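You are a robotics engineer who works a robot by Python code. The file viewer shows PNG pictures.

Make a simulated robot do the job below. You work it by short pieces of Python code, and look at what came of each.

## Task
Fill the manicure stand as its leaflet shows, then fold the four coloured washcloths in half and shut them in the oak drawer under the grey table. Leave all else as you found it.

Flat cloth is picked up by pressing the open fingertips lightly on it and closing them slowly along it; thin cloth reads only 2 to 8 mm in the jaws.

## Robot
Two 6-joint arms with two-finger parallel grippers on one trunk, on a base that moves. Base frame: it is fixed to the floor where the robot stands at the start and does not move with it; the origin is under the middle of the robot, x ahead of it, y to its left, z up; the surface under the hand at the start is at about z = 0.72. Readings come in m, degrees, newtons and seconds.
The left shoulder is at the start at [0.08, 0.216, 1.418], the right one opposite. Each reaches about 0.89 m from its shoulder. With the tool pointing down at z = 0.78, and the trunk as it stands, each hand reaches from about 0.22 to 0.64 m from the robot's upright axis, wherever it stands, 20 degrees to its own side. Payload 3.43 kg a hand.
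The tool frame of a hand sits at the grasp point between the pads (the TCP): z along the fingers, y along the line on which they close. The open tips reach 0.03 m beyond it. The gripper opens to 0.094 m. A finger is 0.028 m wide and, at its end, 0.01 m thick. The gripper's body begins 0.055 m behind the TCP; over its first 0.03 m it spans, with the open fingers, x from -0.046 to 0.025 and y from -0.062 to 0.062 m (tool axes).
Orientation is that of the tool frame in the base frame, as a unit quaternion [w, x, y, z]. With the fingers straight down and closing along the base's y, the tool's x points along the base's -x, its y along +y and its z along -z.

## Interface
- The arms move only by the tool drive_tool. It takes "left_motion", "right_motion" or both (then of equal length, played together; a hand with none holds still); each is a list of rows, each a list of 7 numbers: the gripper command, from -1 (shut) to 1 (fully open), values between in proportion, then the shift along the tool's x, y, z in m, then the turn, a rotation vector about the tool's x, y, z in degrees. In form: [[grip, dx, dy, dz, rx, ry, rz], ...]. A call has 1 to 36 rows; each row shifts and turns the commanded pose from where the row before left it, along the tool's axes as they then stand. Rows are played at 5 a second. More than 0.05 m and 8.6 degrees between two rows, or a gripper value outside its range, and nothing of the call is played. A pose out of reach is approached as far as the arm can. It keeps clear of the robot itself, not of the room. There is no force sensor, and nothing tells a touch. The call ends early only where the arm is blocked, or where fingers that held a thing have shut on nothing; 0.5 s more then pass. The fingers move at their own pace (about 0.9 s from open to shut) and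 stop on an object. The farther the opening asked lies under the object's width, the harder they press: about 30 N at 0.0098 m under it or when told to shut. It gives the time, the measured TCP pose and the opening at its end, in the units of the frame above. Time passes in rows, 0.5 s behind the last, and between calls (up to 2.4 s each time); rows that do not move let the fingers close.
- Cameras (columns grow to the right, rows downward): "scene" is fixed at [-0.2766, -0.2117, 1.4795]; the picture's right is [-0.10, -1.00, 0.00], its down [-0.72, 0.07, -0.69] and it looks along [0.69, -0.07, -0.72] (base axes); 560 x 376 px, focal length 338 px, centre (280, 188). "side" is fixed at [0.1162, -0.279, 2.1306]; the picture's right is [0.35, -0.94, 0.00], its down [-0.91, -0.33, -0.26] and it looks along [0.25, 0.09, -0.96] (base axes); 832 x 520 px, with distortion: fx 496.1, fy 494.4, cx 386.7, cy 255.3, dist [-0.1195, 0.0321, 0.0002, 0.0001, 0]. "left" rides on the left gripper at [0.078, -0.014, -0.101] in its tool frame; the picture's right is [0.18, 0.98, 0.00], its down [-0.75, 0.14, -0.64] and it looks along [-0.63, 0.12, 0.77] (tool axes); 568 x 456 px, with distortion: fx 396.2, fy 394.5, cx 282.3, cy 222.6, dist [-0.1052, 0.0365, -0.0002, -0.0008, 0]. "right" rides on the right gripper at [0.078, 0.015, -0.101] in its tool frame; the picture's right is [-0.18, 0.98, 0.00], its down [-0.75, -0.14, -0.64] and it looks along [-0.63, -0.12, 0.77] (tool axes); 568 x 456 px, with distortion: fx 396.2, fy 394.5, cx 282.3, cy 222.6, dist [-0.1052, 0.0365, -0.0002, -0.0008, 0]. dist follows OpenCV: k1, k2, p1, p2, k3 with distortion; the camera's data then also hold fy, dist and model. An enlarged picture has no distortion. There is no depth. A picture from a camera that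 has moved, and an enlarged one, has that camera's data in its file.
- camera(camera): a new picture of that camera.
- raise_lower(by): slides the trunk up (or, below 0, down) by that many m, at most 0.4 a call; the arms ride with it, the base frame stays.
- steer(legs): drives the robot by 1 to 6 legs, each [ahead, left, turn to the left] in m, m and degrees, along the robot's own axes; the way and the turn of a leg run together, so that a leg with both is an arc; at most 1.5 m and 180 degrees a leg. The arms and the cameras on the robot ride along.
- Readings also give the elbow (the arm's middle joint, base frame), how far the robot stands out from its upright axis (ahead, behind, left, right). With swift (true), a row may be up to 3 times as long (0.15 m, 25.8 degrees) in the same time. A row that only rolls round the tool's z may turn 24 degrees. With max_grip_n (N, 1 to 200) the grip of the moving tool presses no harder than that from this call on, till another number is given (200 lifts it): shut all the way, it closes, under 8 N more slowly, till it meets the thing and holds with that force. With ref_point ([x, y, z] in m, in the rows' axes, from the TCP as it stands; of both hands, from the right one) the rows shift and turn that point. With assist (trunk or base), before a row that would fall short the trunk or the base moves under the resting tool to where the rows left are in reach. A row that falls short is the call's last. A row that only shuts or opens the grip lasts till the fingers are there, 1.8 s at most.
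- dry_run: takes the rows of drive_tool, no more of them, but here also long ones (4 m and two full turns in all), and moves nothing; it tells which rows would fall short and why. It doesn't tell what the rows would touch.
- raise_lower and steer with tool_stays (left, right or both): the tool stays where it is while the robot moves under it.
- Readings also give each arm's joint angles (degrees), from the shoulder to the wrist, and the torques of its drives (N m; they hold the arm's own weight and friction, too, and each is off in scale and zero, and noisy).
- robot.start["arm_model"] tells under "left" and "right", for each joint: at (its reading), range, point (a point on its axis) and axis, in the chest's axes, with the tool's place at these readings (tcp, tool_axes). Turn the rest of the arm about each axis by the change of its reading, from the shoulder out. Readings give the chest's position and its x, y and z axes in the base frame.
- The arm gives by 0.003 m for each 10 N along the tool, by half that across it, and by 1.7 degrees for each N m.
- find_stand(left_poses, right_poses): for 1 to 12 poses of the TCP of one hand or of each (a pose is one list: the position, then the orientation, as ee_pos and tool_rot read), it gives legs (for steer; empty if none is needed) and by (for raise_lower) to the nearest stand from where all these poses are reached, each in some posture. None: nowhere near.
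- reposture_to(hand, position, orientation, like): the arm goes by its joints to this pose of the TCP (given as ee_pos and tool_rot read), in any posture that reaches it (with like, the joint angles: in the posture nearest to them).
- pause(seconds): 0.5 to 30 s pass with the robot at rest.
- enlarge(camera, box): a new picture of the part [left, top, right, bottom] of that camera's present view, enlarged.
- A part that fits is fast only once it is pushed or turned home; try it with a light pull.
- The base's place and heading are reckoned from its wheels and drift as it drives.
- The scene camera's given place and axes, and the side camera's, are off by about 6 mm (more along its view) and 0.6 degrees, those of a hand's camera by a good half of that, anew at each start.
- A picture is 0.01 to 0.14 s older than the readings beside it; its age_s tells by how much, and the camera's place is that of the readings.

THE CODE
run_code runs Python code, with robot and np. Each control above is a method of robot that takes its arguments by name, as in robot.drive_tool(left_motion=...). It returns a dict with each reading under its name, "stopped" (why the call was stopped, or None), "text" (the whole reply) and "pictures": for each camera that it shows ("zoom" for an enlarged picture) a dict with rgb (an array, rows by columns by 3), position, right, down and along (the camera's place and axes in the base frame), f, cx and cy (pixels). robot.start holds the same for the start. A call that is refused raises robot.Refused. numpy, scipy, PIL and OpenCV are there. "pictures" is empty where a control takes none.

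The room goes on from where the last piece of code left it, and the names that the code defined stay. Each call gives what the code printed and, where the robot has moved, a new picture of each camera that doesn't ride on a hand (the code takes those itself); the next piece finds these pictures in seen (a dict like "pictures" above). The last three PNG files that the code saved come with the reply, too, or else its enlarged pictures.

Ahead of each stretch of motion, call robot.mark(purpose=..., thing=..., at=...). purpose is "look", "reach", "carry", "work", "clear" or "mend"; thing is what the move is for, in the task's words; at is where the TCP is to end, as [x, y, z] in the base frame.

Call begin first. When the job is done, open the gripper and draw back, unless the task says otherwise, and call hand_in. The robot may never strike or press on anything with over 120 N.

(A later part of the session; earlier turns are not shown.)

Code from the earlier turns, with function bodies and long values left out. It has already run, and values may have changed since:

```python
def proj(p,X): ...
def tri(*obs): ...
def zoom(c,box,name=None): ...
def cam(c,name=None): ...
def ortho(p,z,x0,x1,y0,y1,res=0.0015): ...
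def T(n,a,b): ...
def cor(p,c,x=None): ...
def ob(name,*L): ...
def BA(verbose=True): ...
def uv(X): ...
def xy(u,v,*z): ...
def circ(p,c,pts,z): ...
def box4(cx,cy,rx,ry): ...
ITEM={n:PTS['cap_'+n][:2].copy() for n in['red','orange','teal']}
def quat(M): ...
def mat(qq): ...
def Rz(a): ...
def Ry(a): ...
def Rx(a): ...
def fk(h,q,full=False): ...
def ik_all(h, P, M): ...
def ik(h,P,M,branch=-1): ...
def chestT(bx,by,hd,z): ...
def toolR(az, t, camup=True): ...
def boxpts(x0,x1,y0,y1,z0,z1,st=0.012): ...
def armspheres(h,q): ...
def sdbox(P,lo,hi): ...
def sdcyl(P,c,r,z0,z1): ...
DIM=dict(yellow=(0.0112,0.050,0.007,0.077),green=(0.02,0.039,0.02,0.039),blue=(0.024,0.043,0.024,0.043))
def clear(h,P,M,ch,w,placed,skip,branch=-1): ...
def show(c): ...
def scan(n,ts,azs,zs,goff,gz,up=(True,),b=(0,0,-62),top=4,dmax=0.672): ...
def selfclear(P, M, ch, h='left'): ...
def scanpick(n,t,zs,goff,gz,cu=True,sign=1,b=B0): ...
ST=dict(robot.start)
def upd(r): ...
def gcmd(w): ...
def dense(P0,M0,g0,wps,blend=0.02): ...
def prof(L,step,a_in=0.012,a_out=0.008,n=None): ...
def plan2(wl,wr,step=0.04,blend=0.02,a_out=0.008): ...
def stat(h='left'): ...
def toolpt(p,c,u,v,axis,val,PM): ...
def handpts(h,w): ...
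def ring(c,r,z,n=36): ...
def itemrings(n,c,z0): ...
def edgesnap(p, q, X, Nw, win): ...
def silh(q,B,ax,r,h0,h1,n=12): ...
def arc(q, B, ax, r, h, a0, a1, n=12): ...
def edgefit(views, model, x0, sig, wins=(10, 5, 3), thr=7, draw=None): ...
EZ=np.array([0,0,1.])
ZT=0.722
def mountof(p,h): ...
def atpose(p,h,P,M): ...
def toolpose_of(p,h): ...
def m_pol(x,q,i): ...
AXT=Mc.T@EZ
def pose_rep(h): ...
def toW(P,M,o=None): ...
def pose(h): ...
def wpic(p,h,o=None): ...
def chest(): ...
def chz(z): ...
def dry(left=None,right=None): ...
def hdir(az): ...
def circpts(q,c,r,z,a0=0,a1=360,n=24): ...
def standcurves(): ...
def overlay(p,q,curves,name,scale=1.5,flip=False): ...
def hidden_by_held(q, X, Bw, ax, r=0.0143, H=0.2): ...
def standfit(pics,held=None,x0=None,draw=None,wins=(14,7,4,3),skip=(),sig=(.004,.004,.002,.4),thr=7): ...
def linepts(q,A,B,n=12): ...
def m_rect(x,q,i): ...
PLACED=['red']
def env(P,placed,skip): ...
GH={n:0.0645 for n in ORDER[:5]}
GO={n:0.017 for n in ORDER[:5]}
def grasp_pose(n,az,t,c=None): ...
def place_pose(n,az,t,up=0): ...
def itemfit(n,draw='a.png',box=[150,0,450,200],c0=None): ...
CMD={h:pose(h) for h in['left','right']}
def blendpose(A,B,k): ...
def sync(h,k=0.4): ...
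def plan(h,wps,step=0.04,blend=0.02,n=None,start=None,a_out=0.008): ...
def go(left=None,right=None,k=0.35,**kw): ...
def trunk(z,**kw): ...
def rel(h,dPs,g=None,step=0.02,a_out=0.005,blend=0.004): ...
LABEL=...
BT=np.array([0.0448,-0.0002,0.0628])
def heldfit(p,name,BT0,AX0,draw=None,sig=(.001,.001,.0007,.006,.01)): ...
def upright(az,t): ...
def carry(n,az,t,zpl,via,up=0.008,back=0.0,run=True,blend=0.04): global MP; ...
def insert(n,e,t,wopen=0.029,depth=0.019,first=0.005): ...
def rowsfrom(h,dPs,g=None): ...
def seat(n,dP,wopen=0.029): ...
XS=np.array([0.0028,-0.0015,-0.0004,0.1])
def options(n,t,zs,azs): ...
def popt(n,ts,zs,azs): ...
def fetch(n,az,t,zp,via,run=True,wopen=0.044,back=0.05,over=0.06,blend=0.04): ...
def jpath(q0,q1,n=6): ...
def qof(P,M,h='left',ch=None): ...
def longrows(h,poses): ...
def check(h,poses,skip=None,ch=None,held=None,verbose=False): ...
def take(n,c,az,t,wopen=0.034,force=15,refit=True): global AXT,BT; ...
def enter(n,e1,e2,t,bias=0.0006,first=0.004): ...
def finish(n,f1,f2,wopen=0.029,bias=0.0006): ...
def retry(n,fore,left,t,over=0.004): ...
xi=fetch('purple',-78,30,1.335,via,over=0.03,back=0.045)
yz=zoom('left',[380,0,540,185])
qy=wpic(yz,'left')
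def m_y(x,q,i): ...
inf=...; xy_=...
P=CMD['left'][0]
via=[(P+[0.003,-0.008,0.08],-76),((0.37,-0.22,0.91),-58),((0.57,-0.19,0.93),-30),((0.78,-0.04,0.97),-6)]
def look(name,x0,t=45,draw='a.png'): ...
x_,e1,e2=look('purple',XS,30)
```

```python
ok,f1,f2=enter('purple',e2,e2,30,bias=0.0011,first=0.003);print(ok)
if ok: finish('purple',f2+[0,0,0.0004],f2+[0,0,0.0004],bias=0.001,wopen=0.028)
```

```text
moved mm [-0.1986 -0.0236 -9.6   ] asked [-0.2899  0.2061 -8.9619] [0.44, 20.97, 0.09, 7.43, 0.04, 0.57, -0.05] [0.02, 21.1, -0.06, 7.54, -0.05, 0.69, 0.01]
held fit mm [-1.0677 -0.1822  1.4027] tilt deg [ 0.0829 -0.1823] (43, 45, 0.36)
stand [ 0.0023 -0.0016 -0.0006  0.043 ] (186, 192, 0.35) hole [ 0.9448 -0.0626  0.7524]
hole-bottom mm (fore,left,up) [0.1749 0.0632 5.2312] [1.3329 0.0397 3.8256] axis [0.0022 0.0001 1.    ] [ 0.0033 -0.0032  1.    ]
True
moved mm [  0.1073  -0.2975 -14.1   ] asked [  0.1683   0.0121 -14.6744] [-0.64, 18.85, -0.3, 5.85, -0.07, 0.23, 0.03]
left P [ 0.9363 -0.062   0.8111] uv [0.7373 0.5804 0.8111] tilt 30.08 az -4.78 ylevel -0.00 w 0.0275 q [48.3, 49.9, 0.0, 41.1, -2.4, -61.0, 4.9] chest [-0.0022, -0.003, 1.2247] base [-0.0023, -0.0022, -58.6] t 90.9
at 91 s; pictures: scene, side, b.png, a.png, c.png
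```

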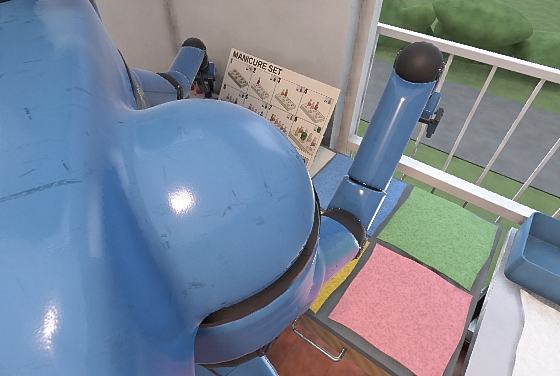

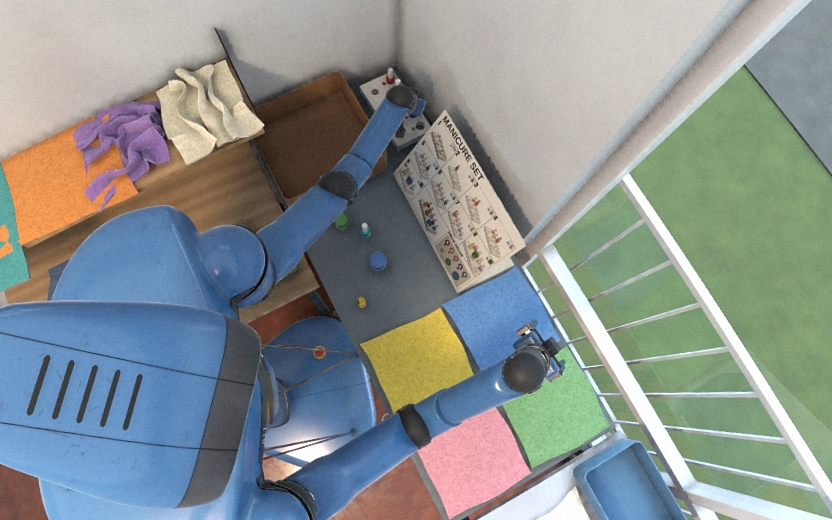

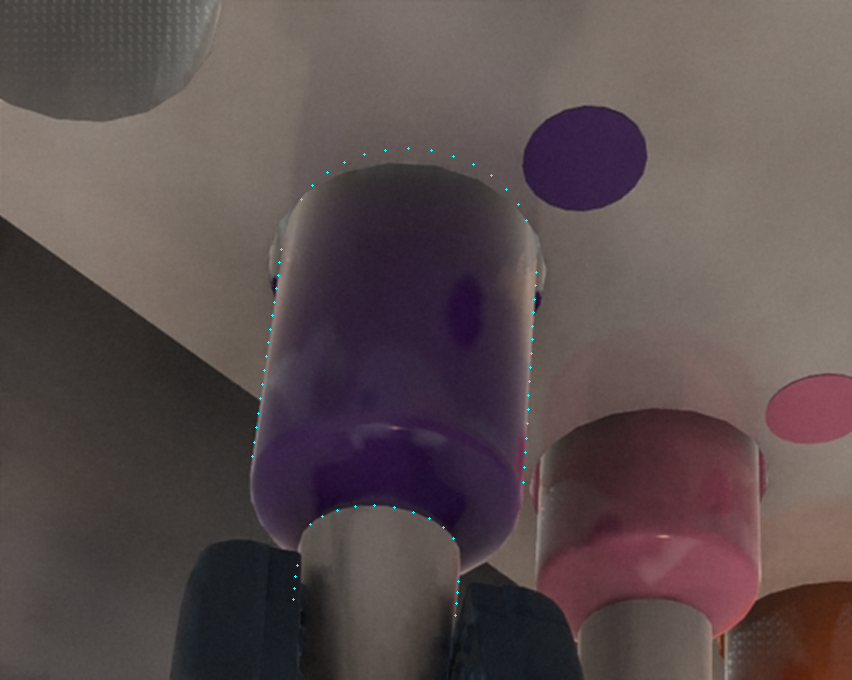

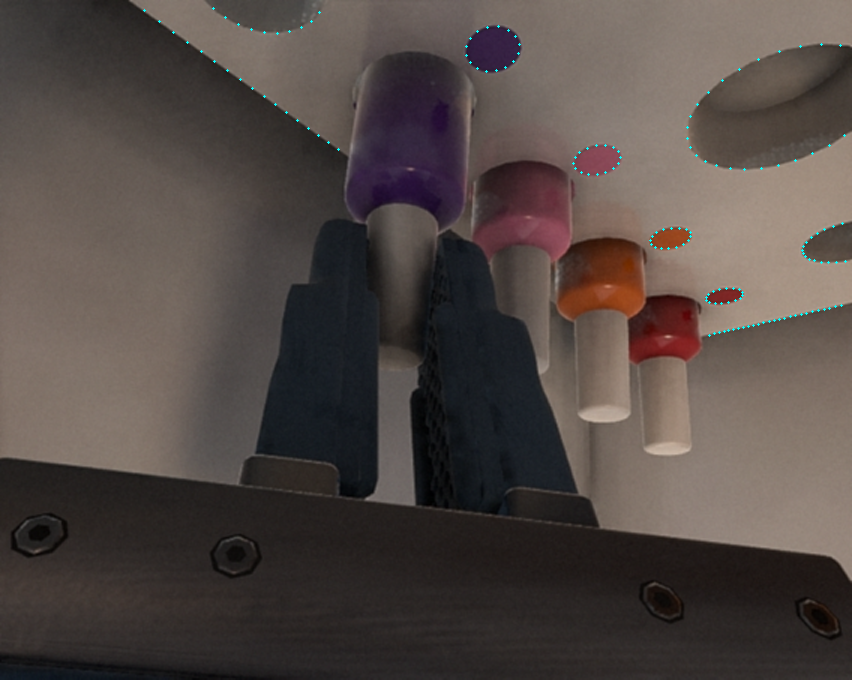

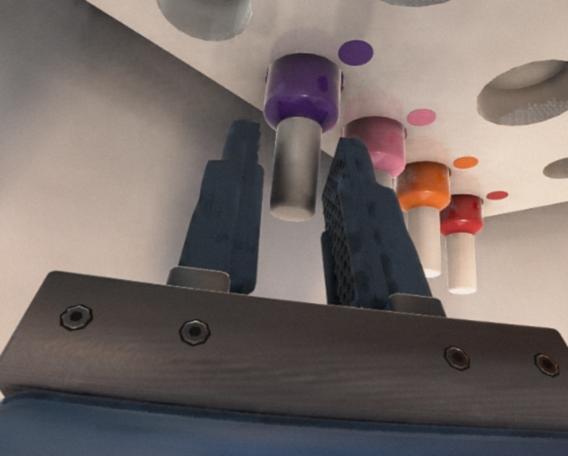

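```python
XS=np.array([0.0023,-0.0016,-0.0005,0.06])
def options(n,t,zs,azs):
    for z in zs:
        for az in azs:
            Pg,Mg=grasp_pose(n,az,t);c=clear('left',Pg,Mg,chz(z),2*DIM[n][2]+0.024,PLACED,n);c2=clear('left',Pg-0.04*Mg[:,2],Mg,chz(z),0.04,PLACED,n)
            if c and c2 and c['jm']>5:
                Q=np.radians(c2['q']);print(n,t,z,az,show(c),'pre: jm %.0f chest %.3f'%(c2['jm'],0.058-0.36*max(-np.sin(Q[1]),0)*np.sin(Q[0])))
options('teal',24,[1.25,1.3],[-40,-20,0,15,30,45]);popt('teal',[22,25],[1.22,1.25,1.27],[-40,-30,-20])
```

```text
teal 24 1.25 -40 q=[ 46. -16.   0. 130.  11. -93. -26.] D=0.355 hand 0.030 green arm 0.085 bench jm 17 pre: jm 10 chest -0.015
teal 24 1.25 -20 q=[ 39. -17.   0. 131.   1. -90.  -1.] D=0.350 hand 0.025 green arm 0.087 bench jm 16 pre: jm 8 chest -0.010
teal 24 1.25 0 q=[ 31. -16.   0. 131. -10. -93.  24.] D=0.354 hand 0.027 green arm 0.082 bench jm 16 pre: jm 9 chest 0.009
teal 24 1.25 15 q=[ 27. -14.   0. 129. -17. -97.  41.] D=0.364 hand 0.028 green arm 0.078 bench jm 18 pre: jm 10 chest 0.025
teal 24 1.25 30 q=[  24.  -11.    0.  126.  -22. -103.   56.] D=0.377 hand 0.028 green arm 0.075 bench jm 12 pre: jm 4 chest 0.037
teal 24 1.25 45 q=[  22.   -7.    0.  123.  -25. -109.   70.] D=0.394 hand 0.030 green arm 0.073 bench jm 6 pre: jm -2 chest 0.048
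teal 24 1.3 -40 q=[ 46. -18.   0. 123.  11. -84. -28.] D=0.393 hand 0.030 green arm 0.112 green jm 24 pre: jm 17 chest -0.029
teal 24 1.3 -20 q=[ 39. -19.   0. 124.   1. -80.  -1.] D=0.388 hand 0.025 green arm 0.117 blue jm 23 pre: jm 16 chest -0.022
teal 24 1.3 0 q=[ 31. -18.   0. 123. -10. -83.  25.] D=0.392 hand 0.027 green arm 0.110 blue jm 24 pre: jm 17 chest -0.000
teal 24 1.3 15 q=[ 27. -16.   0. 121. -17. -88.  44.] D=0.401 hand 0.028 green arm 0.106 blue jm 26 pre: jm 19 chest 0.017
teal 24 1.3 30 q=[ 24. -13.   0. 118. -21. -94.  60.] D=0.413 hand 0.028 green arm 0.105 blue jm 21 pre: jm 13 chest 0.031
teal 24 1.3 45 q=[  22.   -9.    0.  115.  -24. -101.   74.] D=0.428 hand 0.030 green arm 0.104 blue jm 14 pre: jm 7 chest 0.041
place teal 22 1.22 -40 q=[ 49.  55.   0.  36.  12. -72. -34.] D=0.670 hand 0.009 purple arm 0.053 leaflet jm 34
place teal 22 1.22 -30 q=[ 48.  52.   0.  40.   8. -72. -22.] D=0.664 hand 0.008 purple arm 0.045 leaflet jm 38
place teal 22 1.22 -20 q=[ 47.  51.   0.  43.   4. -72. -10.] D=0.661 hand 0.007 purple arm 0.036 leaflet jm 41
place teal 22 1.25 -20 q=[ 47.  52.   0.  35.   4. -65. -10.] D=0.671 hand 0.007 purple arm 0.036 leaflet jm 33
place teal 25 1.22 -40 q=[ 50.  51.   0.  41.  14. -71. -34.] D=0.663 hand 0.009 purple arm 0.054 leaflet jm 39
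place teal 25 1.22 -30 q=[ 48.  49.   0.  45.   9. -71. -22.] D=0.656 hand 0.008 purple arm 0.044 leaflet jm 43
place teal 25 1.22 -20 q=[ 47.  48.   0.  48.   4. -71. -10.] D=0.652 hand 0.007 purple arm 0.034 leaflet jm 44
place teal 25 1.25 -30 q=[ 48.  50.   0.  38.  10. -65. -23.] D=0.667 hand 0.008 purple arm 0.044 leaflet jm 36
place teal 25 1.25 -20 q=[ 47.  49.   0.  41.   4. -65. -11.] D=0.663 hand 0.007 purple arm 0.034 leaflet jm 39
place teal 25 1.27 -20 q=[ 47.  50.   0.  35.   5. -60. -11.] D=0.671 hand 0.007 purple arm 0.034 leaflet jm 33
at 91 s; pictures: none, as the robot has not moved
```

```python
P=CMD['left'][0]
via=[(P+[-0.004,0,0.085],-5,29),((0.72,-0.04,0.92),5,27),((0.57,-0.07,0.895),12,27)]
fetch('teal',15,27,1.225,via,over=0,back=0.045,run=False)
popt('teal',[27],[1.225],[-35,-30,-25]);options('teal',27,[1.225],[10,15,20])
```

```text
left 18 rows {'hand': (0.005, 'purple', 0), 'arm': (0.058, 'bench', 13), 'jm': (0, 12), 'held': (9,)} Dmax 0.660 end q [  21.  -13.    0.  140.  -22. -108.   41.]
   chest margin 0.029 row 17
place teal 27 1.225 -35 q=[ 49.  48.   0.  45.  13. -70. -29.] D=0.656 hand 0.008 purple arm 0.049 leaflet jm 43
place teal 27 1.225 -30 q=[ 49.  47.   0.  47.  10. -69. -23.] D=0.653 hand 0.008 purple arm 0.044 leaflet jm 45
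place teal 27 1.225 -25 q=[ 48.  47.   0.  49.   7. -69. -16.] D=0.650 hand 0.007 purple arm 0.038 leaflet jm 46
teal 27 1.225 10 q=[ 26. -15.   0. 133. -17. -97.  35.] D=0.340 hand 0.028 green arm 0.059 bench jm 14 pre: jm 7 chest 0.023
teal 27 1.225 15 q=[ 25. -14.   0. 132. -20. -99.  41.] D=0.344 hand 0.028 green arm 0.057 bench jm 15 pre: jm 8 chest 0.028
teal 27 1.225 20 q=[  24.  -13.    0.  132.  -22. -101.   46.] D=0.349 hand 0.028 green arm 0.056 bench jm 14 pre: jm 6 chest 0.033
at 91 s; pictures: none, as the robot has not moved
```

```python
via=[(P+[-0.012,0,0.09],-5,29),((0.72,-0.04,0.915),5,28),((0.57,-0.07,0.885),12,28)]
fetch('teal',15,28,1.265,via,over=0,back=0.045,run=False);popt('teal',[28],[1.265],[-35,-30,-25])
xi=fetch('teal',15,28,1.265,via,over=0,back=0.045);cam('left','b.png')
```

```text
left 17 rows {'hand': (0.022, 'purple', 0), 'arm': (0.068, 'leaflet', 0), 'jm': (11, 11), 'held': (9,)} Dmax 0.658 end q [ 20. -17.   0. 134. -22. -99.  45.]
   chest margin 0.022 row 16
place teal 28 1.265 -35 q=[ 49.  49.   0.  36.  14. -61. -31.] D=0.669 hand 0.008 purple arm 0.049 leaflet jm 34
place teal 28 1.265 -30 q=[ 49.  48.   0.  39.  11. -61. -25.] D=0.666 hand 0.008 purple arm 0.043 leaflet jm 37
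place teal 28 1.265 -25 q=[ 48.  47.   0.  41.   8. -61. -18.] D=0.663 hand 0.008 purple arm 0.038 leaflet jm 39
left 17 rows {'hand': (0.022, 'purple', 0), 'arm': (0.068, 'leaflet', 0), 'jm': (11, 11), 'held': (9,)} Dmax 0.658 end q [ 20. -17.   0. 134. -22. -99.  45.]
   chest margin 0.022 row 16
left P [ 0.4984 -0.0669  0.8407] uv [0.4151 0.2838 0.8407] tilt 28.06 az 15.05 ylevel -0.33 w 0.0445 q [20.8, -17.2, 0.0, 134.5, -21.7, -98.1, 44.9] chest [-0.0021, -0.003, 1.2658] base [-0.0023, -0.0022, -58.6] t 95.8
[ 0.499  -0.0684  0.8412]
teal at [ 0.5276 -0.0631 -0.0002] shift mm [ 0.4157 -2.3067] (54, 57, 0.53)
at 96 s; pictures: scene, side, a.png, b.png
```

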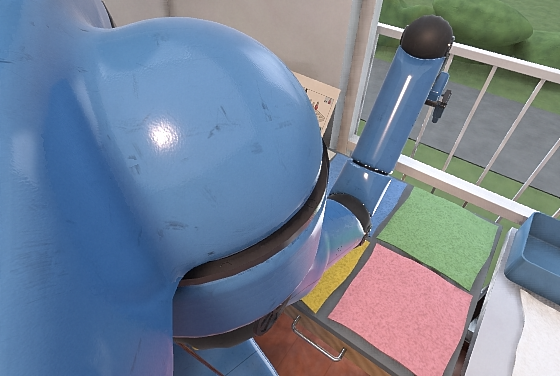

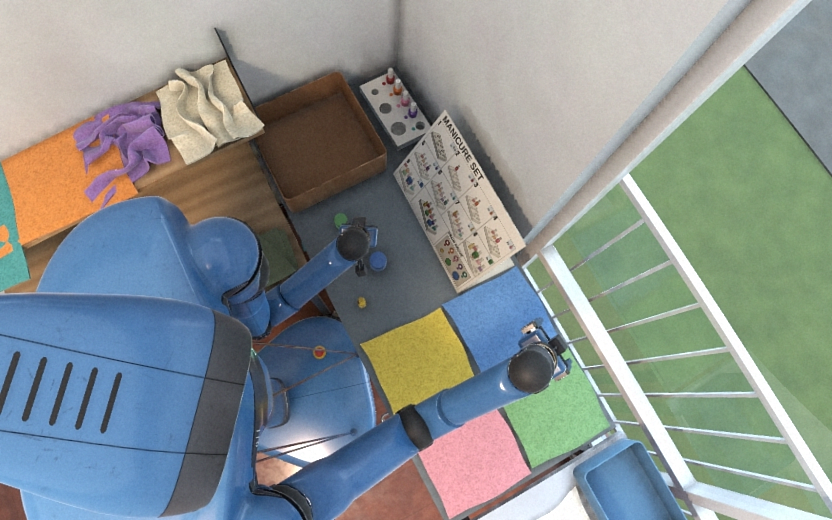

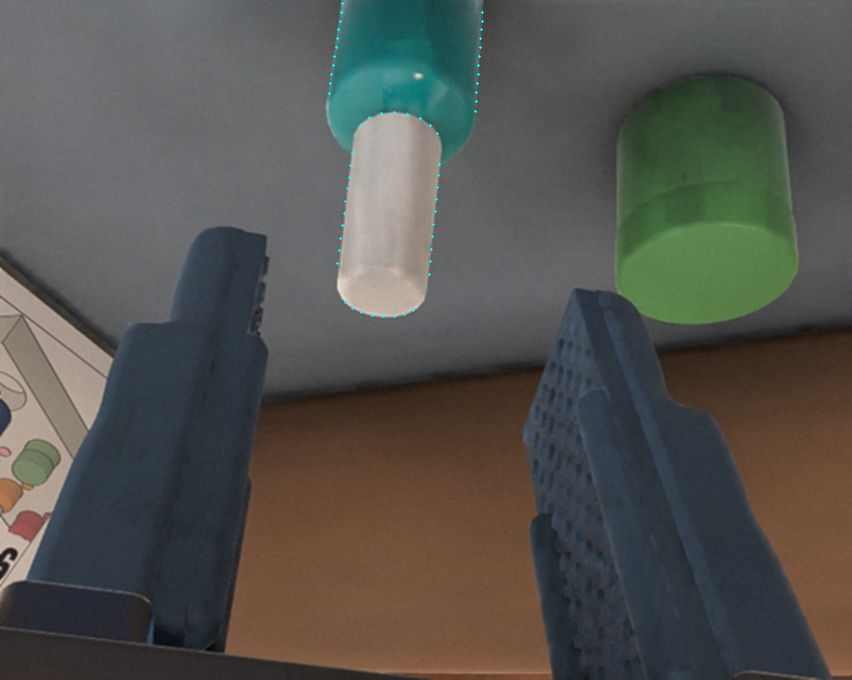

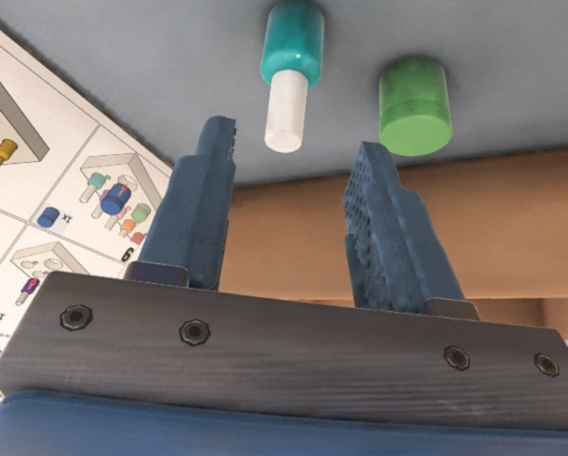

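```python
gzm=zoom('left',[345,35,490,170]);qg=wpic(gzm,'left')
def m_j(x,q,i):
    B=np.r_[x[:2],ZT];return [silh(q,B,EZ,x[2],0.003,x[4]*0.6,14),silh(q,B,EZ,x[3],x[4]*0.78,x[4]*0.94,6),arc(q,B,EZ,x[3]-0.0007,x[4]-0.0002,115,245,16),arc(q,B,EZ,x[2]-0.0007,0.0009,-65,65,14)]
xg,inf=edgefit([(gzm,qg)],m_j,[*(ITEM['green']+[0.001,-0.002]),0.0188,0.0195,0.04],[.003,.003,.001,.001,.003],wins=(20,10,5,3),draw='c.png',thr=5);print(xg,inf)
take('teal',xi,15,28)
P=CMD['left'][0]
via=[(P+[0.01,0,0.10],14),((0.70,-0.03,0.945),0),((0.86,-0.055,0.935),-26),(tuple(place_pose('teal',-30,28)[0]+[0,0,0.085]),-30)]
carry('teal',-30,28,1.265,via,run=False,up=0.004,blend=0.03)
```

```text
[0.5306 0.0135 0.0188 0.0192 0.0416] (58, 67, 0.27)
left 5 rows {'hand': (0.033, 'green', 3), 'arm': (0.094, 'bench', 4), 'jm': (14, 0), 'held': (9,)} Dmax 0.375 end q [ 24. -16.   0. 126. -21. -91.  45.]
   chest margin 0.017 row 4
left P [ 0.5193 -0.0651  0.8012] uv [0.4294 0.2991 0.8012] tilt 28.24 az 15.07 ylevel 0.23 w 0.0333 q [23.7, -16.3, 0.0, 126.4, -20.9, -90.7, 44.7] chest [-0.0021, -0.0031, 1.2658] base [-0.0023, -0.0022, -58.6] t 97.4
[ 0.5199 -0.0652  0.8015]
teal at [ 0.5279 -0.0629 -0.0006] shift mm [0.341  0.1937] (47, 57, 0.7)
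grip 0.0156
BT [ 0.03   -0.0003  0.0745] [-0.4717  0.     -0.8818]
left 19 rows {'hand': (0.019, 'purple', 18), 'arm': (0.047, 'leaflet', 18), 'jm': (6, 4), 'held': (0.02, 'purple', 18)} Dmax 0.656 end q [ 49.  47.   0.  45.  11. -66. -24.]
   chest margin 0.018 row 0
end q=[ 49.  47.   0.  40.  11. -61. -25.] D=0.665 hand 0.008 purple arm 0.044 leaflet jm 38
at 99 s; pictures: scene, side, c.png, a.png, b.png
```

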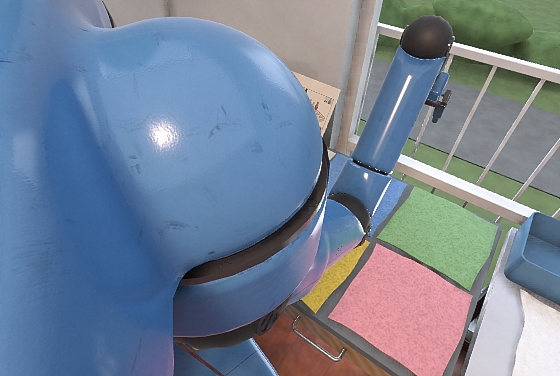

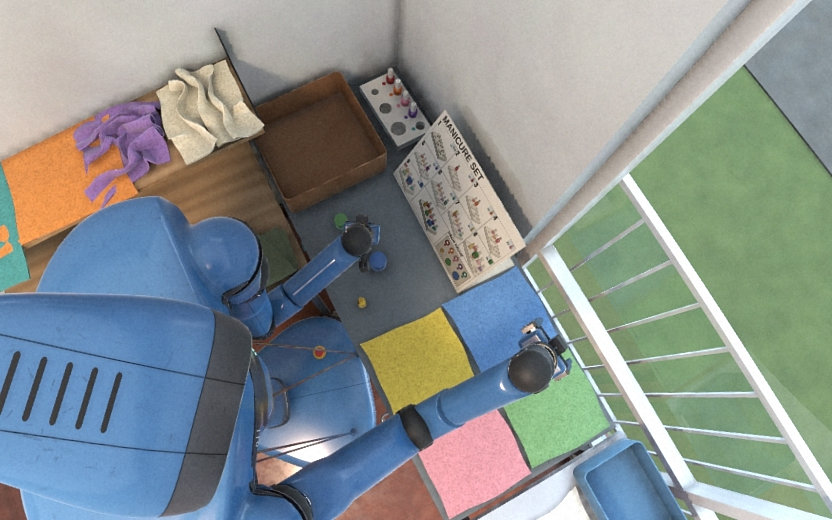

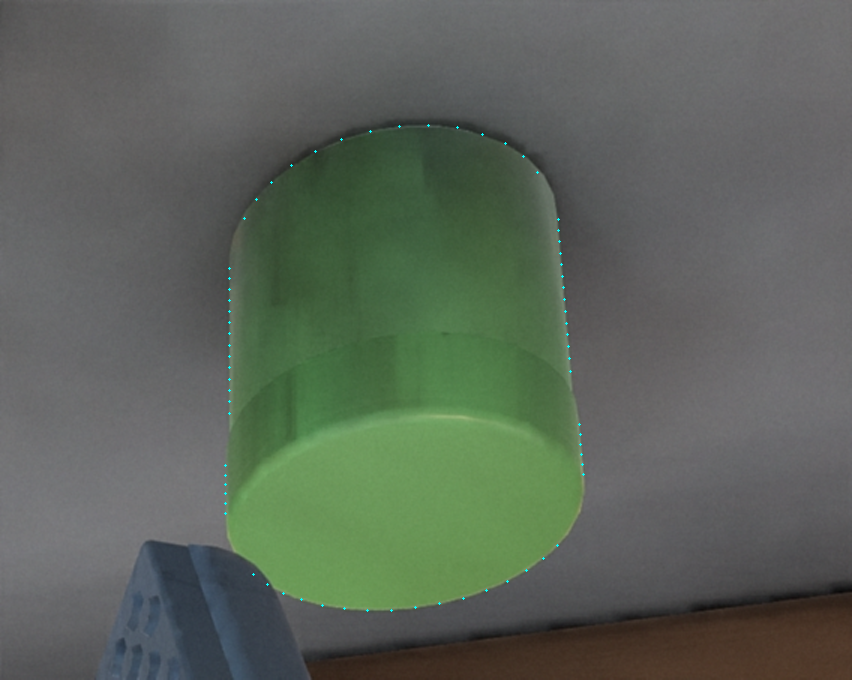

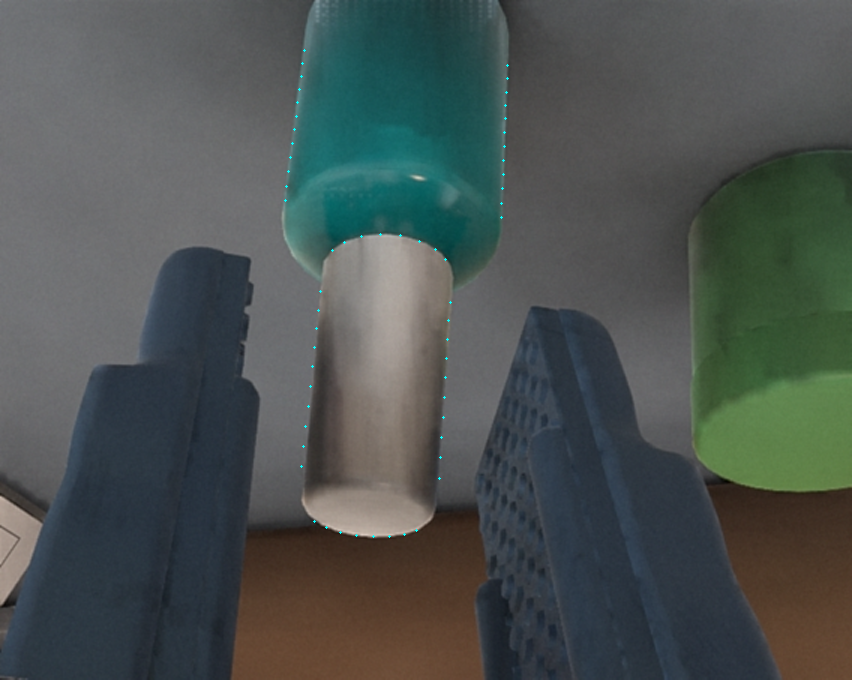

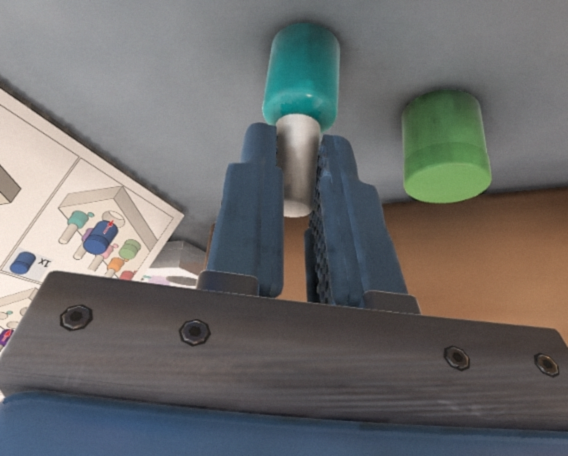

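```python
ITEM['green']=xg[:2].copy();DIM['green']=(0.0188,0.0416,0.0192,0.0416)
carry('teal',-30,28,1.265,via,up=0.004,back=0.0005,blend=0.03)
x_,e1,e2=look('teal',XS,28)
```

```text
left 19 rows {'hand': (0.019, 'purple', 18), 'arm': (0.047, 'leaflet', 18), 'jm': (6, 4), 'held': (0.02, 'purple', 18)} Dmax 0.656 end q [ 49.  46.   0.  46.  11. -66. -24.]
   chest margin 0.018 row 0
end q=[ 49.  47.   0.  40.  11. -61. -25.] D=0.664 hand 0.008 purple arm 0.044 leaflet jm 38
left P [ 0.9057 -0.0946  0.8361] uv [0.7363 0.5357 0.8361] tilt 28.00 az -29.93 ylevel 0.04 w 0.0156 q [48.7, 46.4, 0.0, 45.8, 10.8, -66.1, -23.4] chest [-0.0018, -0.0031, 1.2658] base [-0.0023, -0.0022, -58.6] t 103.5
[ 0.9059 -0.094   0.8369]
held fit mm [-1.2124 -0.156   1.2146] tilt deg [-0.0823 -0.1877] (50, 53, 0.35)
stand [ 0.0013 -0.0015  0.     -0.0626] (103, 112, 0.38) hole [ 0.9124 -0.0989  0.753 ]
hole-bottom mm (fore,left,up) [-0.3702  0.33   -3.2289] [ 0.7457  0.2731 -4.4474] axis [ 0.0034 -0.0005  1.    ] [ 0.0005 -0.0026  1.    ]
at 104 s; pictures: scene, side, b.png, a.png
```

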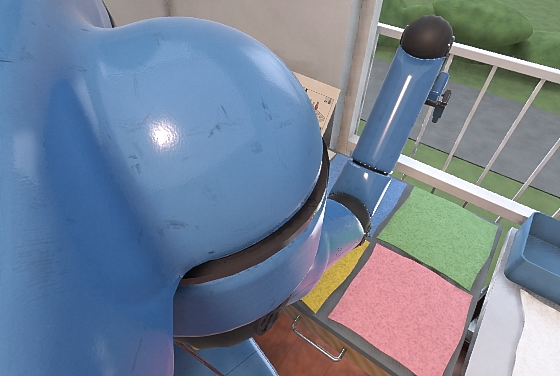

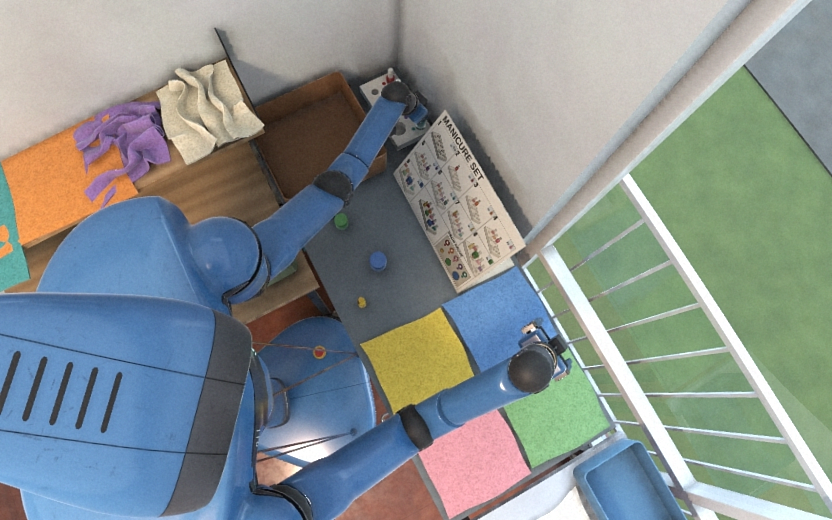

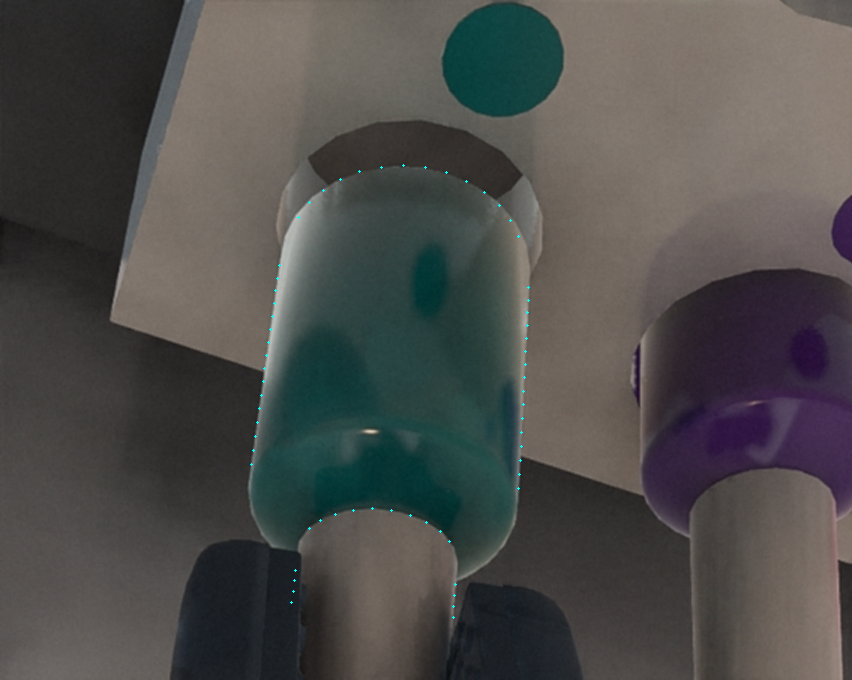

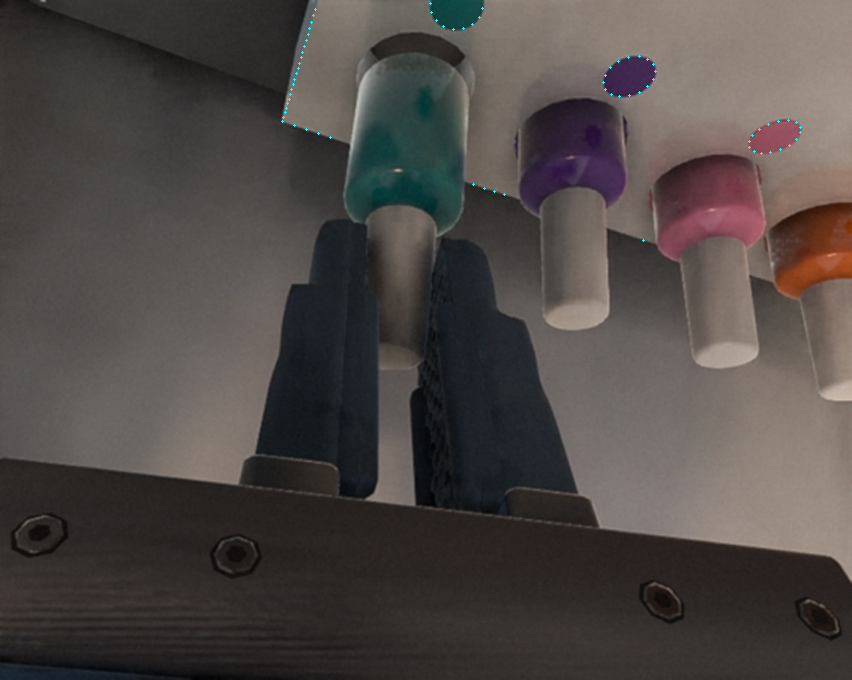

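```python
ok,f1,f2=enter('teal',e2,e2,28,bias=0.0011,first=0.003);print(ok)
if ok:
    finish('teal',f2+[0,0,0.0007],f2+[0,0,0.0007],bias=0.001,wopen=0.028)
    XS=np.array([0.0024,-0.0016,-0.0005,0.06])
    GH['yellow']=0.0665;GO['yellow']=0.019
    options('yellow',27,[1.33],[-75,-60,-45,-30]);popt('yellow',[24,27,30,33],[1.06,1.09,1.12],[10,20,30])
```

```text
moved mm [-0.4832  0.4081 -7.3   ] asked [-0.3543  0.2731 -7.4474] [0.11, 21.12, 0.0, 6.81, 0.18, 0.65, 0.01] [0.12, 19.9, -0.08, 7.36, 0.18, 0.64, -0.01]
held fit mm [-0.0354 -0.1606  0.3103] tilt deg [-0.1215 -0.2223] (39, 57, 0.41)
stand [ 0.0013 -0.0014 -0.0001 -0.1307] (119, 132, 0.37) hole [ 0.9123 -0.0987  0.7529]
hole-bottom mm (fore,left,up) [-0.1455 -0.197   4.0796] [-0.2478 -0.2869  3.7691] axis [ 0.0034 -0.0006  1.    ] [-0.0004 -0.0029  1.    ]
True
moved mm [ -0.1951  -0.2048 -13.8   ] asked [ -0.5334   0.076  -14.4309] [-0.02, 20.78, 0.03, 7.08, 0.25, 0.66, -0.04]
left P [ 0.9046 -0.0943  0.8147] uv [0.7353 0.5352 0.8147] tilt 28.14 az -29.95 ylevel -0.04 w 0.0286 q [48.7, 46.8, 0.0, 41.0, 11.2, -61.9, -24.4] chest [-0.0019, -0.0031, 1.2658] base [-0.0023, -0.0022, -58.6] t 106.0
yellow 27 1.33 -75 q=[ 12. -41.   0. 130.  14. -65. -33.] D=0.358 hand 0.049 table arm 0.143 bench jm 17 pre: jm 10 chest -0.019
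yellow 27 1.33 -60 q=[ -3. -42.   0. 130.   0. -61.  -0.] D=0.356 hand 0.049 table arm 0.145 table jm 17 pre: jm 9 chest 0.070
yellow 27 1.33 -45 q=[-17. -41.   0. 130. -14. -65.  33.] D=0.358 hand 0.049 table arm 0.145 table jm 17 pre: jm 10 chest 0.157
yellow 27 1.33 -30 q=[-27. -38.   0. 129. -22. -75.  57.] D=0.363 hand 0.049 table arm 0.145 table jm 18 pre: jm 11 chest 0.190
place yellow 24 1.06 10 q=[ 59.  69.   0.  36.  -3. -80.   8.] D=0.670 hand 0.026 tub arm 0.050 tub jm 34
place yellow 27 1.06 10 q=[ 59.  65.   0.  43.  -4. -81.   8.] D=0.660 hand 0.018 tub arm 0.029 tub jm 34
place yellow 27 1.06 20 q=[ 57.  66.   0.  40.  -9. -81.  20.] D=0.665 hand 0.019 tub arm 0.038 tub jm 34
place yellow 27 1.06 30 q=[ 56.  69.   0.  34. -14. -80.  31.] D=0.672 hand 0.024 tub arm 0.055 tub jm 32
place yellow 27 1.09 10 q=[ 59.  63.   0.  41.  -4. -77.   9.] D=0.664 hand 0.018 tub arm 0.049 tub jm 38
place yellow 27 1.09 20 q=[ 57.  65.   0.  37.  -9. -77.  20.] D=0.668 hand 0.019 tub arm 0.058 tub jm 35
place yellow 27 1.12 10 q=[ 59.  62.   0.  37.  -4. -73.   9.] D=0.668 hand 0.018 tub arm 0.055 tub jm 35
place yellow 27 1.12 20 q=[ 57.  64.   0.  33.  -9. -72.  21.] D=0.673 hand 0.019 tub arm 0.059 tub jm 31
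place yellow 30 1.06 10 q=[ 59.  62.   0.  49.  -4. -80.   8.] D=0.651 hand 0.011 tub arm 0.013 tub jm 35
place yellow 30 1.06 20 q=[ 57.  63.   0.  46. -10. -80.  20.] D=0.655 hand 0.011 tub arm 0.022 tub jm 35
place yellow 30 1.06 30 q=[ 55.  65.   0.  40. -16. -80.  31.] D=0.664 hand 0.021 tub arm 0.037 tub jm 35
place yellow 30 1.09 10 q=[ 59.  60.   0.  46.  -4. -77.   9.] D=0.654 hand 0.011 tub arm 0.032 tub jm 38
place yellow 30 1.09 20 q=[ 57.  61.   0.  44. -10. -77.  20.] D=0.659 hand 0.011 tub arm 0.041 tub jm 38
place yellow 30 1.09 30 q=[ 55.  64.   0.  38. -16. -76.  32.] D=0.668 hand 0.021 tub arm 0.057 tub jm 36
place yellow 30 1.12 10 q=[ 59.  59.   0.  43.  -5. -72.   9.] D=0.659 hand 0.011 tub arm 0.051 tub jm 41
place yellow 30 1.12 20 q=[ 57.  60.   0.  40. -11. -72.  21.] D=0.664 hand 0.011 tub arm 0.055 tub jm 38
place yellow 30 1.12 30 q=[ 55.  64.   0.  33. -16. -72.  34.] D=0.673 hand 0.021 tub arm 0.060 tub jm 31
place yellow 33 1.06 10 q=[ 58.  59.   0.  53.  -5. -79.   8.] D=0.641 hand 0.003 tub arm 0.001 tub jm 36
place yellow 33 1.06 20 q=[ 57.  60.   0.  51. -11. -79.  20.] D=0.647 hand 0.004 tub arm 0.010 tub jm 36
place yellow 33 1.06 30 q=[ 55.  63.   0.  45. -17. -80.  31.] D=0.656 hand 0.018 tub arm 0.024 tub jm 35
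place yellow 33 1.09 10 q=[ 58.  57.   0.  51.  -5. -76.   9.] D=0.645 hand 0.003 tub arm 0.020 tub jm 39
place yellow 33 1.09 20 q=[ 57.  58.   0.  48. -11. -76.  20.] D=0.651 hand 0.004 tub arm 0.029 tub jm 39
place yellow 33 1.09 30 q=[ 55.  61.   0.  43. -18. -76.  32.] D=0.660 hand 0.018 tub arm 0.044 tub jm 39
place yellow 33 1.12 10 q=[ 58.  56.   0.  48.  -5. -71.   9.] D=0.651 hand 0.003 tub arm 0.040 tub jm 44
place yellow 33 1.12 20 q=[ 57.  57.   0.  45. -12. -72.  21.] D=0.656 hand 0.004 tub arm 0.050 tub jm 43
place yellow 33 1.12 30 q=[ 55.  60.   0.  39. -18. -72.  34.] D=0.666 hand 0.018 tub arm 0.056 tub jm 37
at 106 s; pictures: scene, side, b.png, a.png, c.png
```

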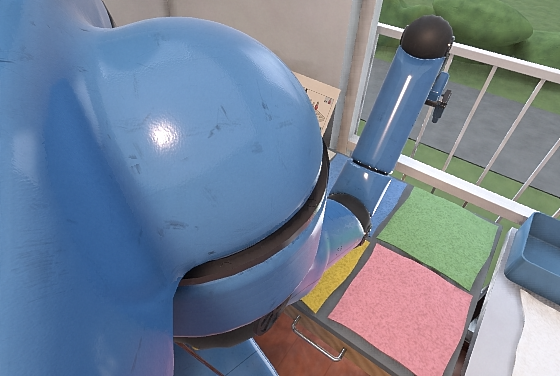

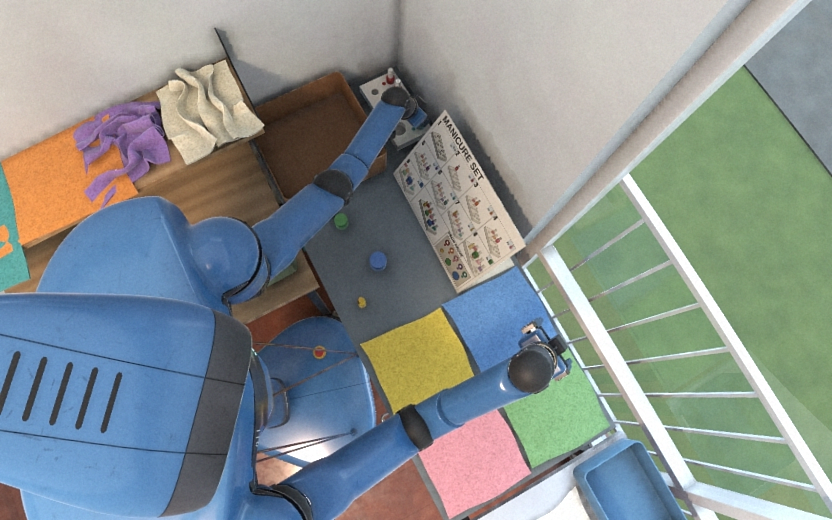

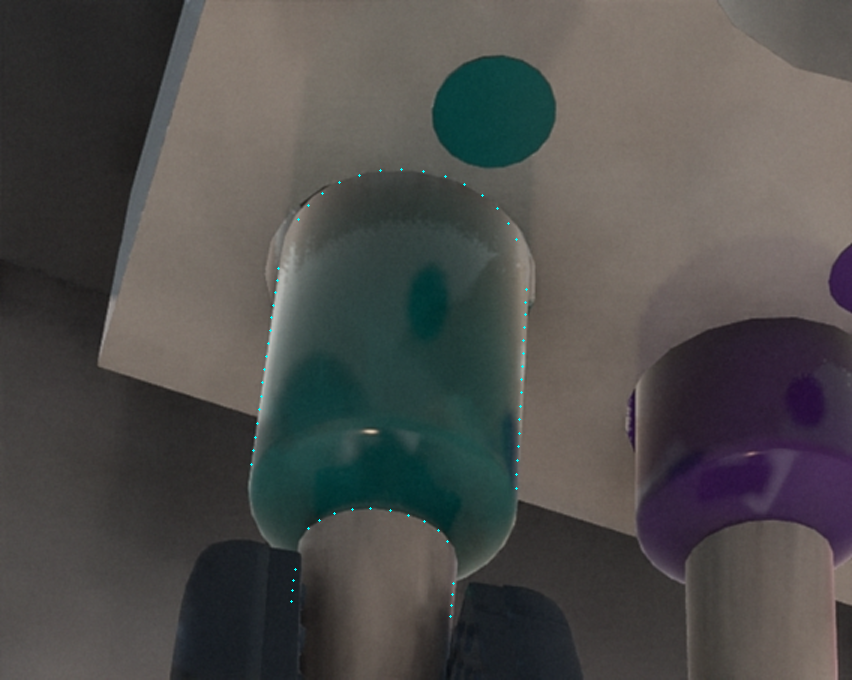

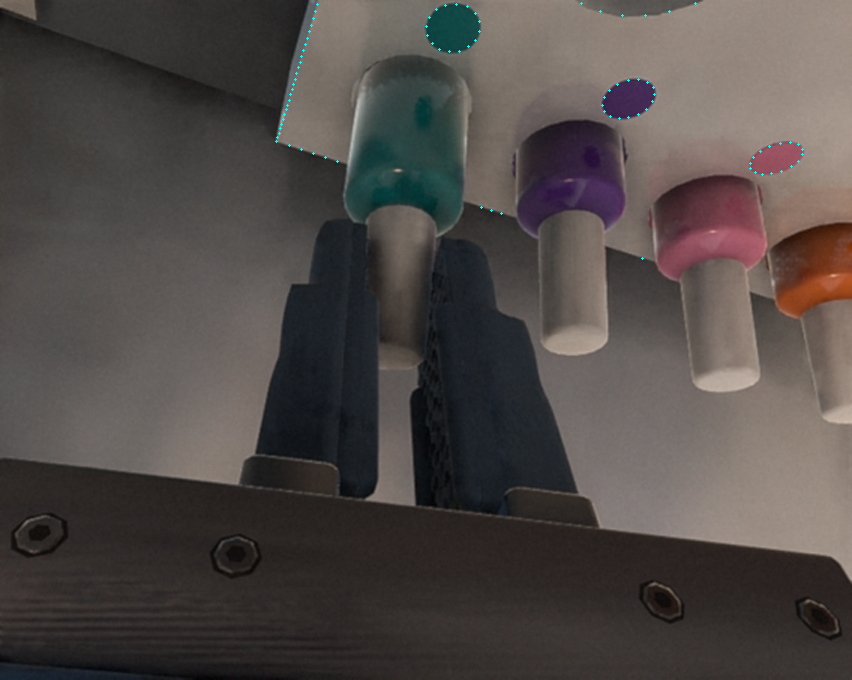

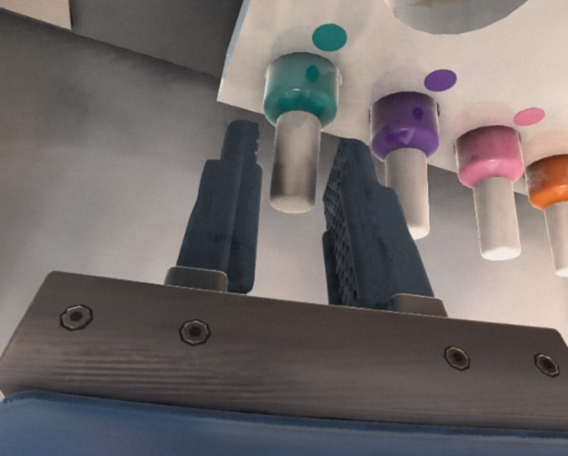

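```python
GH['yellow']=0.069;GO['yellow']=0.020
P=CMD['left'][0]
via=[((0.85,-0.05,0.925),-25,28),((0.70,-0.06,0.925),-15,27),((0.50,-0.15,0.90),-30,27)]
fetch('yellow',-48,27,1.335,via,over=0.025,back=0.045,run=False)
xi=fetch('yellow',-48,27,1.335,via,over=0.025,back=0.045);cam('left','b.png')
```

```text
left 21 rows {'hand': (0.031, 'yellow', 20), 'arm': (0.062, 'leaflet', 0), 'jm': (5, 16), 'held': (9,)} Dmax 0.655 end q [-20. -46.   0. 138. -14. -69.  32.]
   chest margin 0.019 row 13
left 21 rows {'hand': (0.031, 'yellow', 20), 'arm': (0.062, 'leaflet', 0), 'jm': (5, 16), 'held': (9,)} Dmax 0.655 end q [-20. -46.   0. 138. -14. -69.  32.]
   chest margin 0.019 row 13
left P [ 0.3025 -0.1054  0.8497] uv [0.2953 0.1241 0.8497] tilt 27.16 az -48.12 ylevel -0.08 w 0.0439 q [-20.2, -46.4, 0.0, 138.3, -13.9, -68.3, 31.8] chest [-0.0019, -0.003, 1.3351] base [-0.0023, -0.0022, -58.6] t 112.1
[ 0.3026 -0.1065  0.8489]
yellow at [ 0.3232 -0.1294 -0.0003] shift mm [ 0.8493 -0.909 ] (45, 49, 0.29)
at 112 s; pictures: scene, side, a.png, b.png
```

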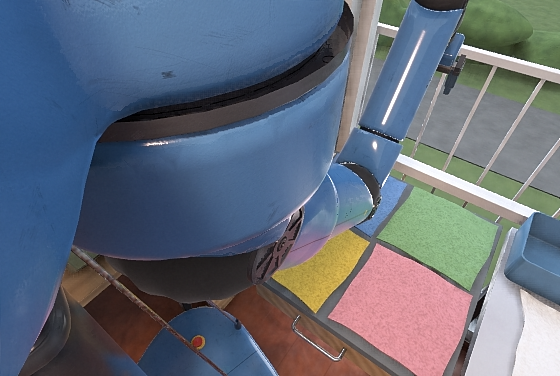

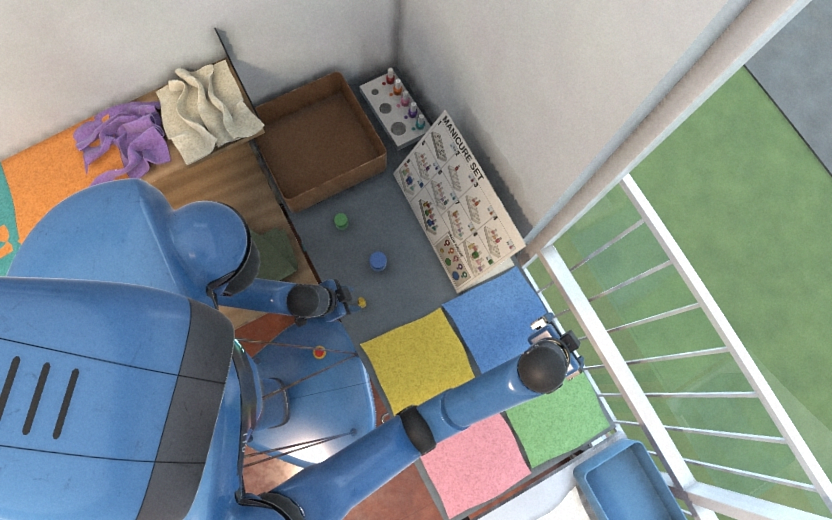

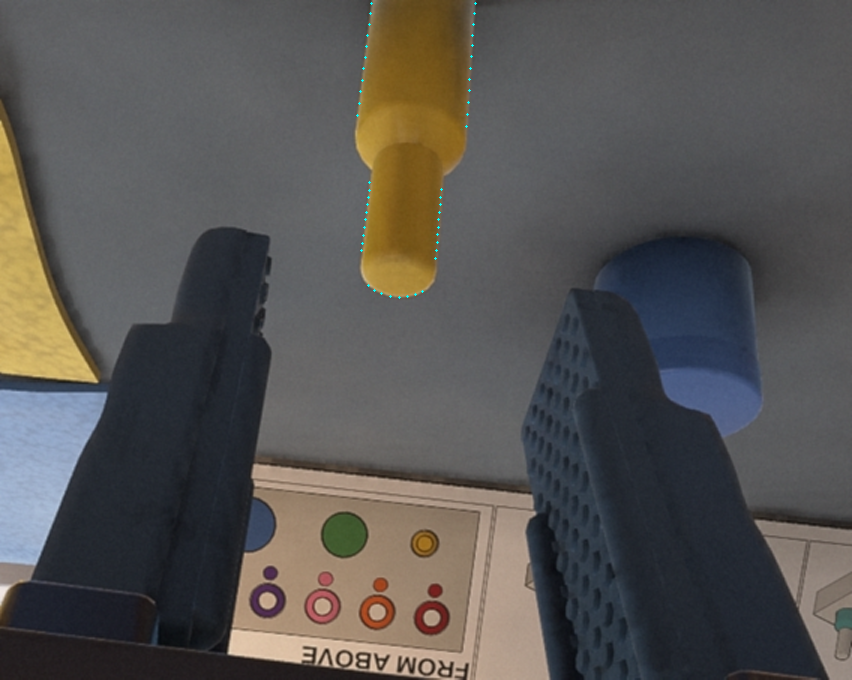

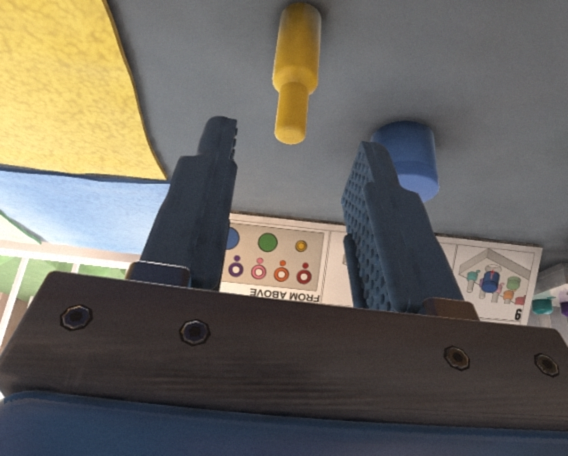

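```python
def take(n,c,az,t,wopen=0.034,force=15,box=[150,0,450,240]):
    global BT,AXT
    Pg,Mg=grasp_pose(n,az,t,c[:2])
    rl,pl=plan('left',[(Pg,Mg,gcmd(wopen))],step=0.02,a_out=0.005);check('left',pl,n)
    robot.mark(purpose='reach',thing=LABEL[n],at=Pg.tolist())
    go(rl);stat();print(Pg)
    xi=itemfit(n,'a.png',box,c[:2])
    P1,M1=pose('left')
    go([[-1,0,0,0,0,0,0]],max_grip_n=force);print('grip',ST['left_grip_width'])
    Pc,Mc=blendpose(CMD['left'],(P1,M1),0.5)
    BT=Mc.T@(np.r_[xi[:2],ZT+xi[2]]-Pc);AXT=Mc.T@EZ;AXT[1]=0;AXT/=np.linalg.norm(AXT);print('BT',BT,AXT);BT[1]=-0.0005
    cam('left','b.png')
take('yellow',xi,-48,27)
P=CMD['left'][0]
via=[(P+[0.012,-0.012,0.07],-46),((0.52,-0.15,0.92),-25),((0.76,0.0,1.01),5)]
carry('yellow',12,27,1.11,via,run=False,up=0.005)
```

```text
left 5 rows {'hand': (0.053, 'table', 4), 'arm': (0.148, 'table', 4), 'jm': (10, 0), 'held': (9,)} Dmax 0.359 end q [-14. -42.   0. 130. -12. -63.  27.]
   chest margin 0.117 row 4
left P [ 0.3166 -0.1211  0.8098] uv [0.3163 0.1218 0.8098] tilt 27.12 az -48.09 ylevel 0.02 w 0.0347 q [-14.2, -42.0, 0.0, 129.9, -11.7, -63.2, 26.4] chest [-0.0021, -0.0031, 1.3351] base [-0.0023, -0.0022, -58.6] t 113.6
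[ 0.3171 -0.1226  0.8088]
yellow at [ 0.3239 -0.1298 -0.0007] shift mm [ 0.7423 -0.4445] (53, 59, 0.64)
grip 0.0129
BT [ 0.0304 -0.0002  0.0836] [-0.4553  0.     -0.8904]
left 24 rows {'hand': (0.051, 'wall', 23), 'arm': (0.097, 'wall', 23), 'jm': (6, 3), 'held': (0.043, 'blue', 4)} Dmax 0.661 end q [ 58.  63.   0.  43.  -5. -79.  11.]
   chest margin 0.026 row 6
left 1 rows {'hand': (0.039, 'red', 0), 'arm': (0.069, 'tub', 0), 'jm': (36, 0), 'held': (0.042, 'red', 0)} Dmax 0.661 end q [ 58.  63.   0.  43.  -5. -79.  11.]
   chest margin 0.058 row 0
end q=[ 58.  62.   0.  40.  -5. -76.  11.] D=0.664 hand 0.023 tub arm 0.059 tub jm 38
at 115 s; pictures: scene, side, a.png, b.png
```

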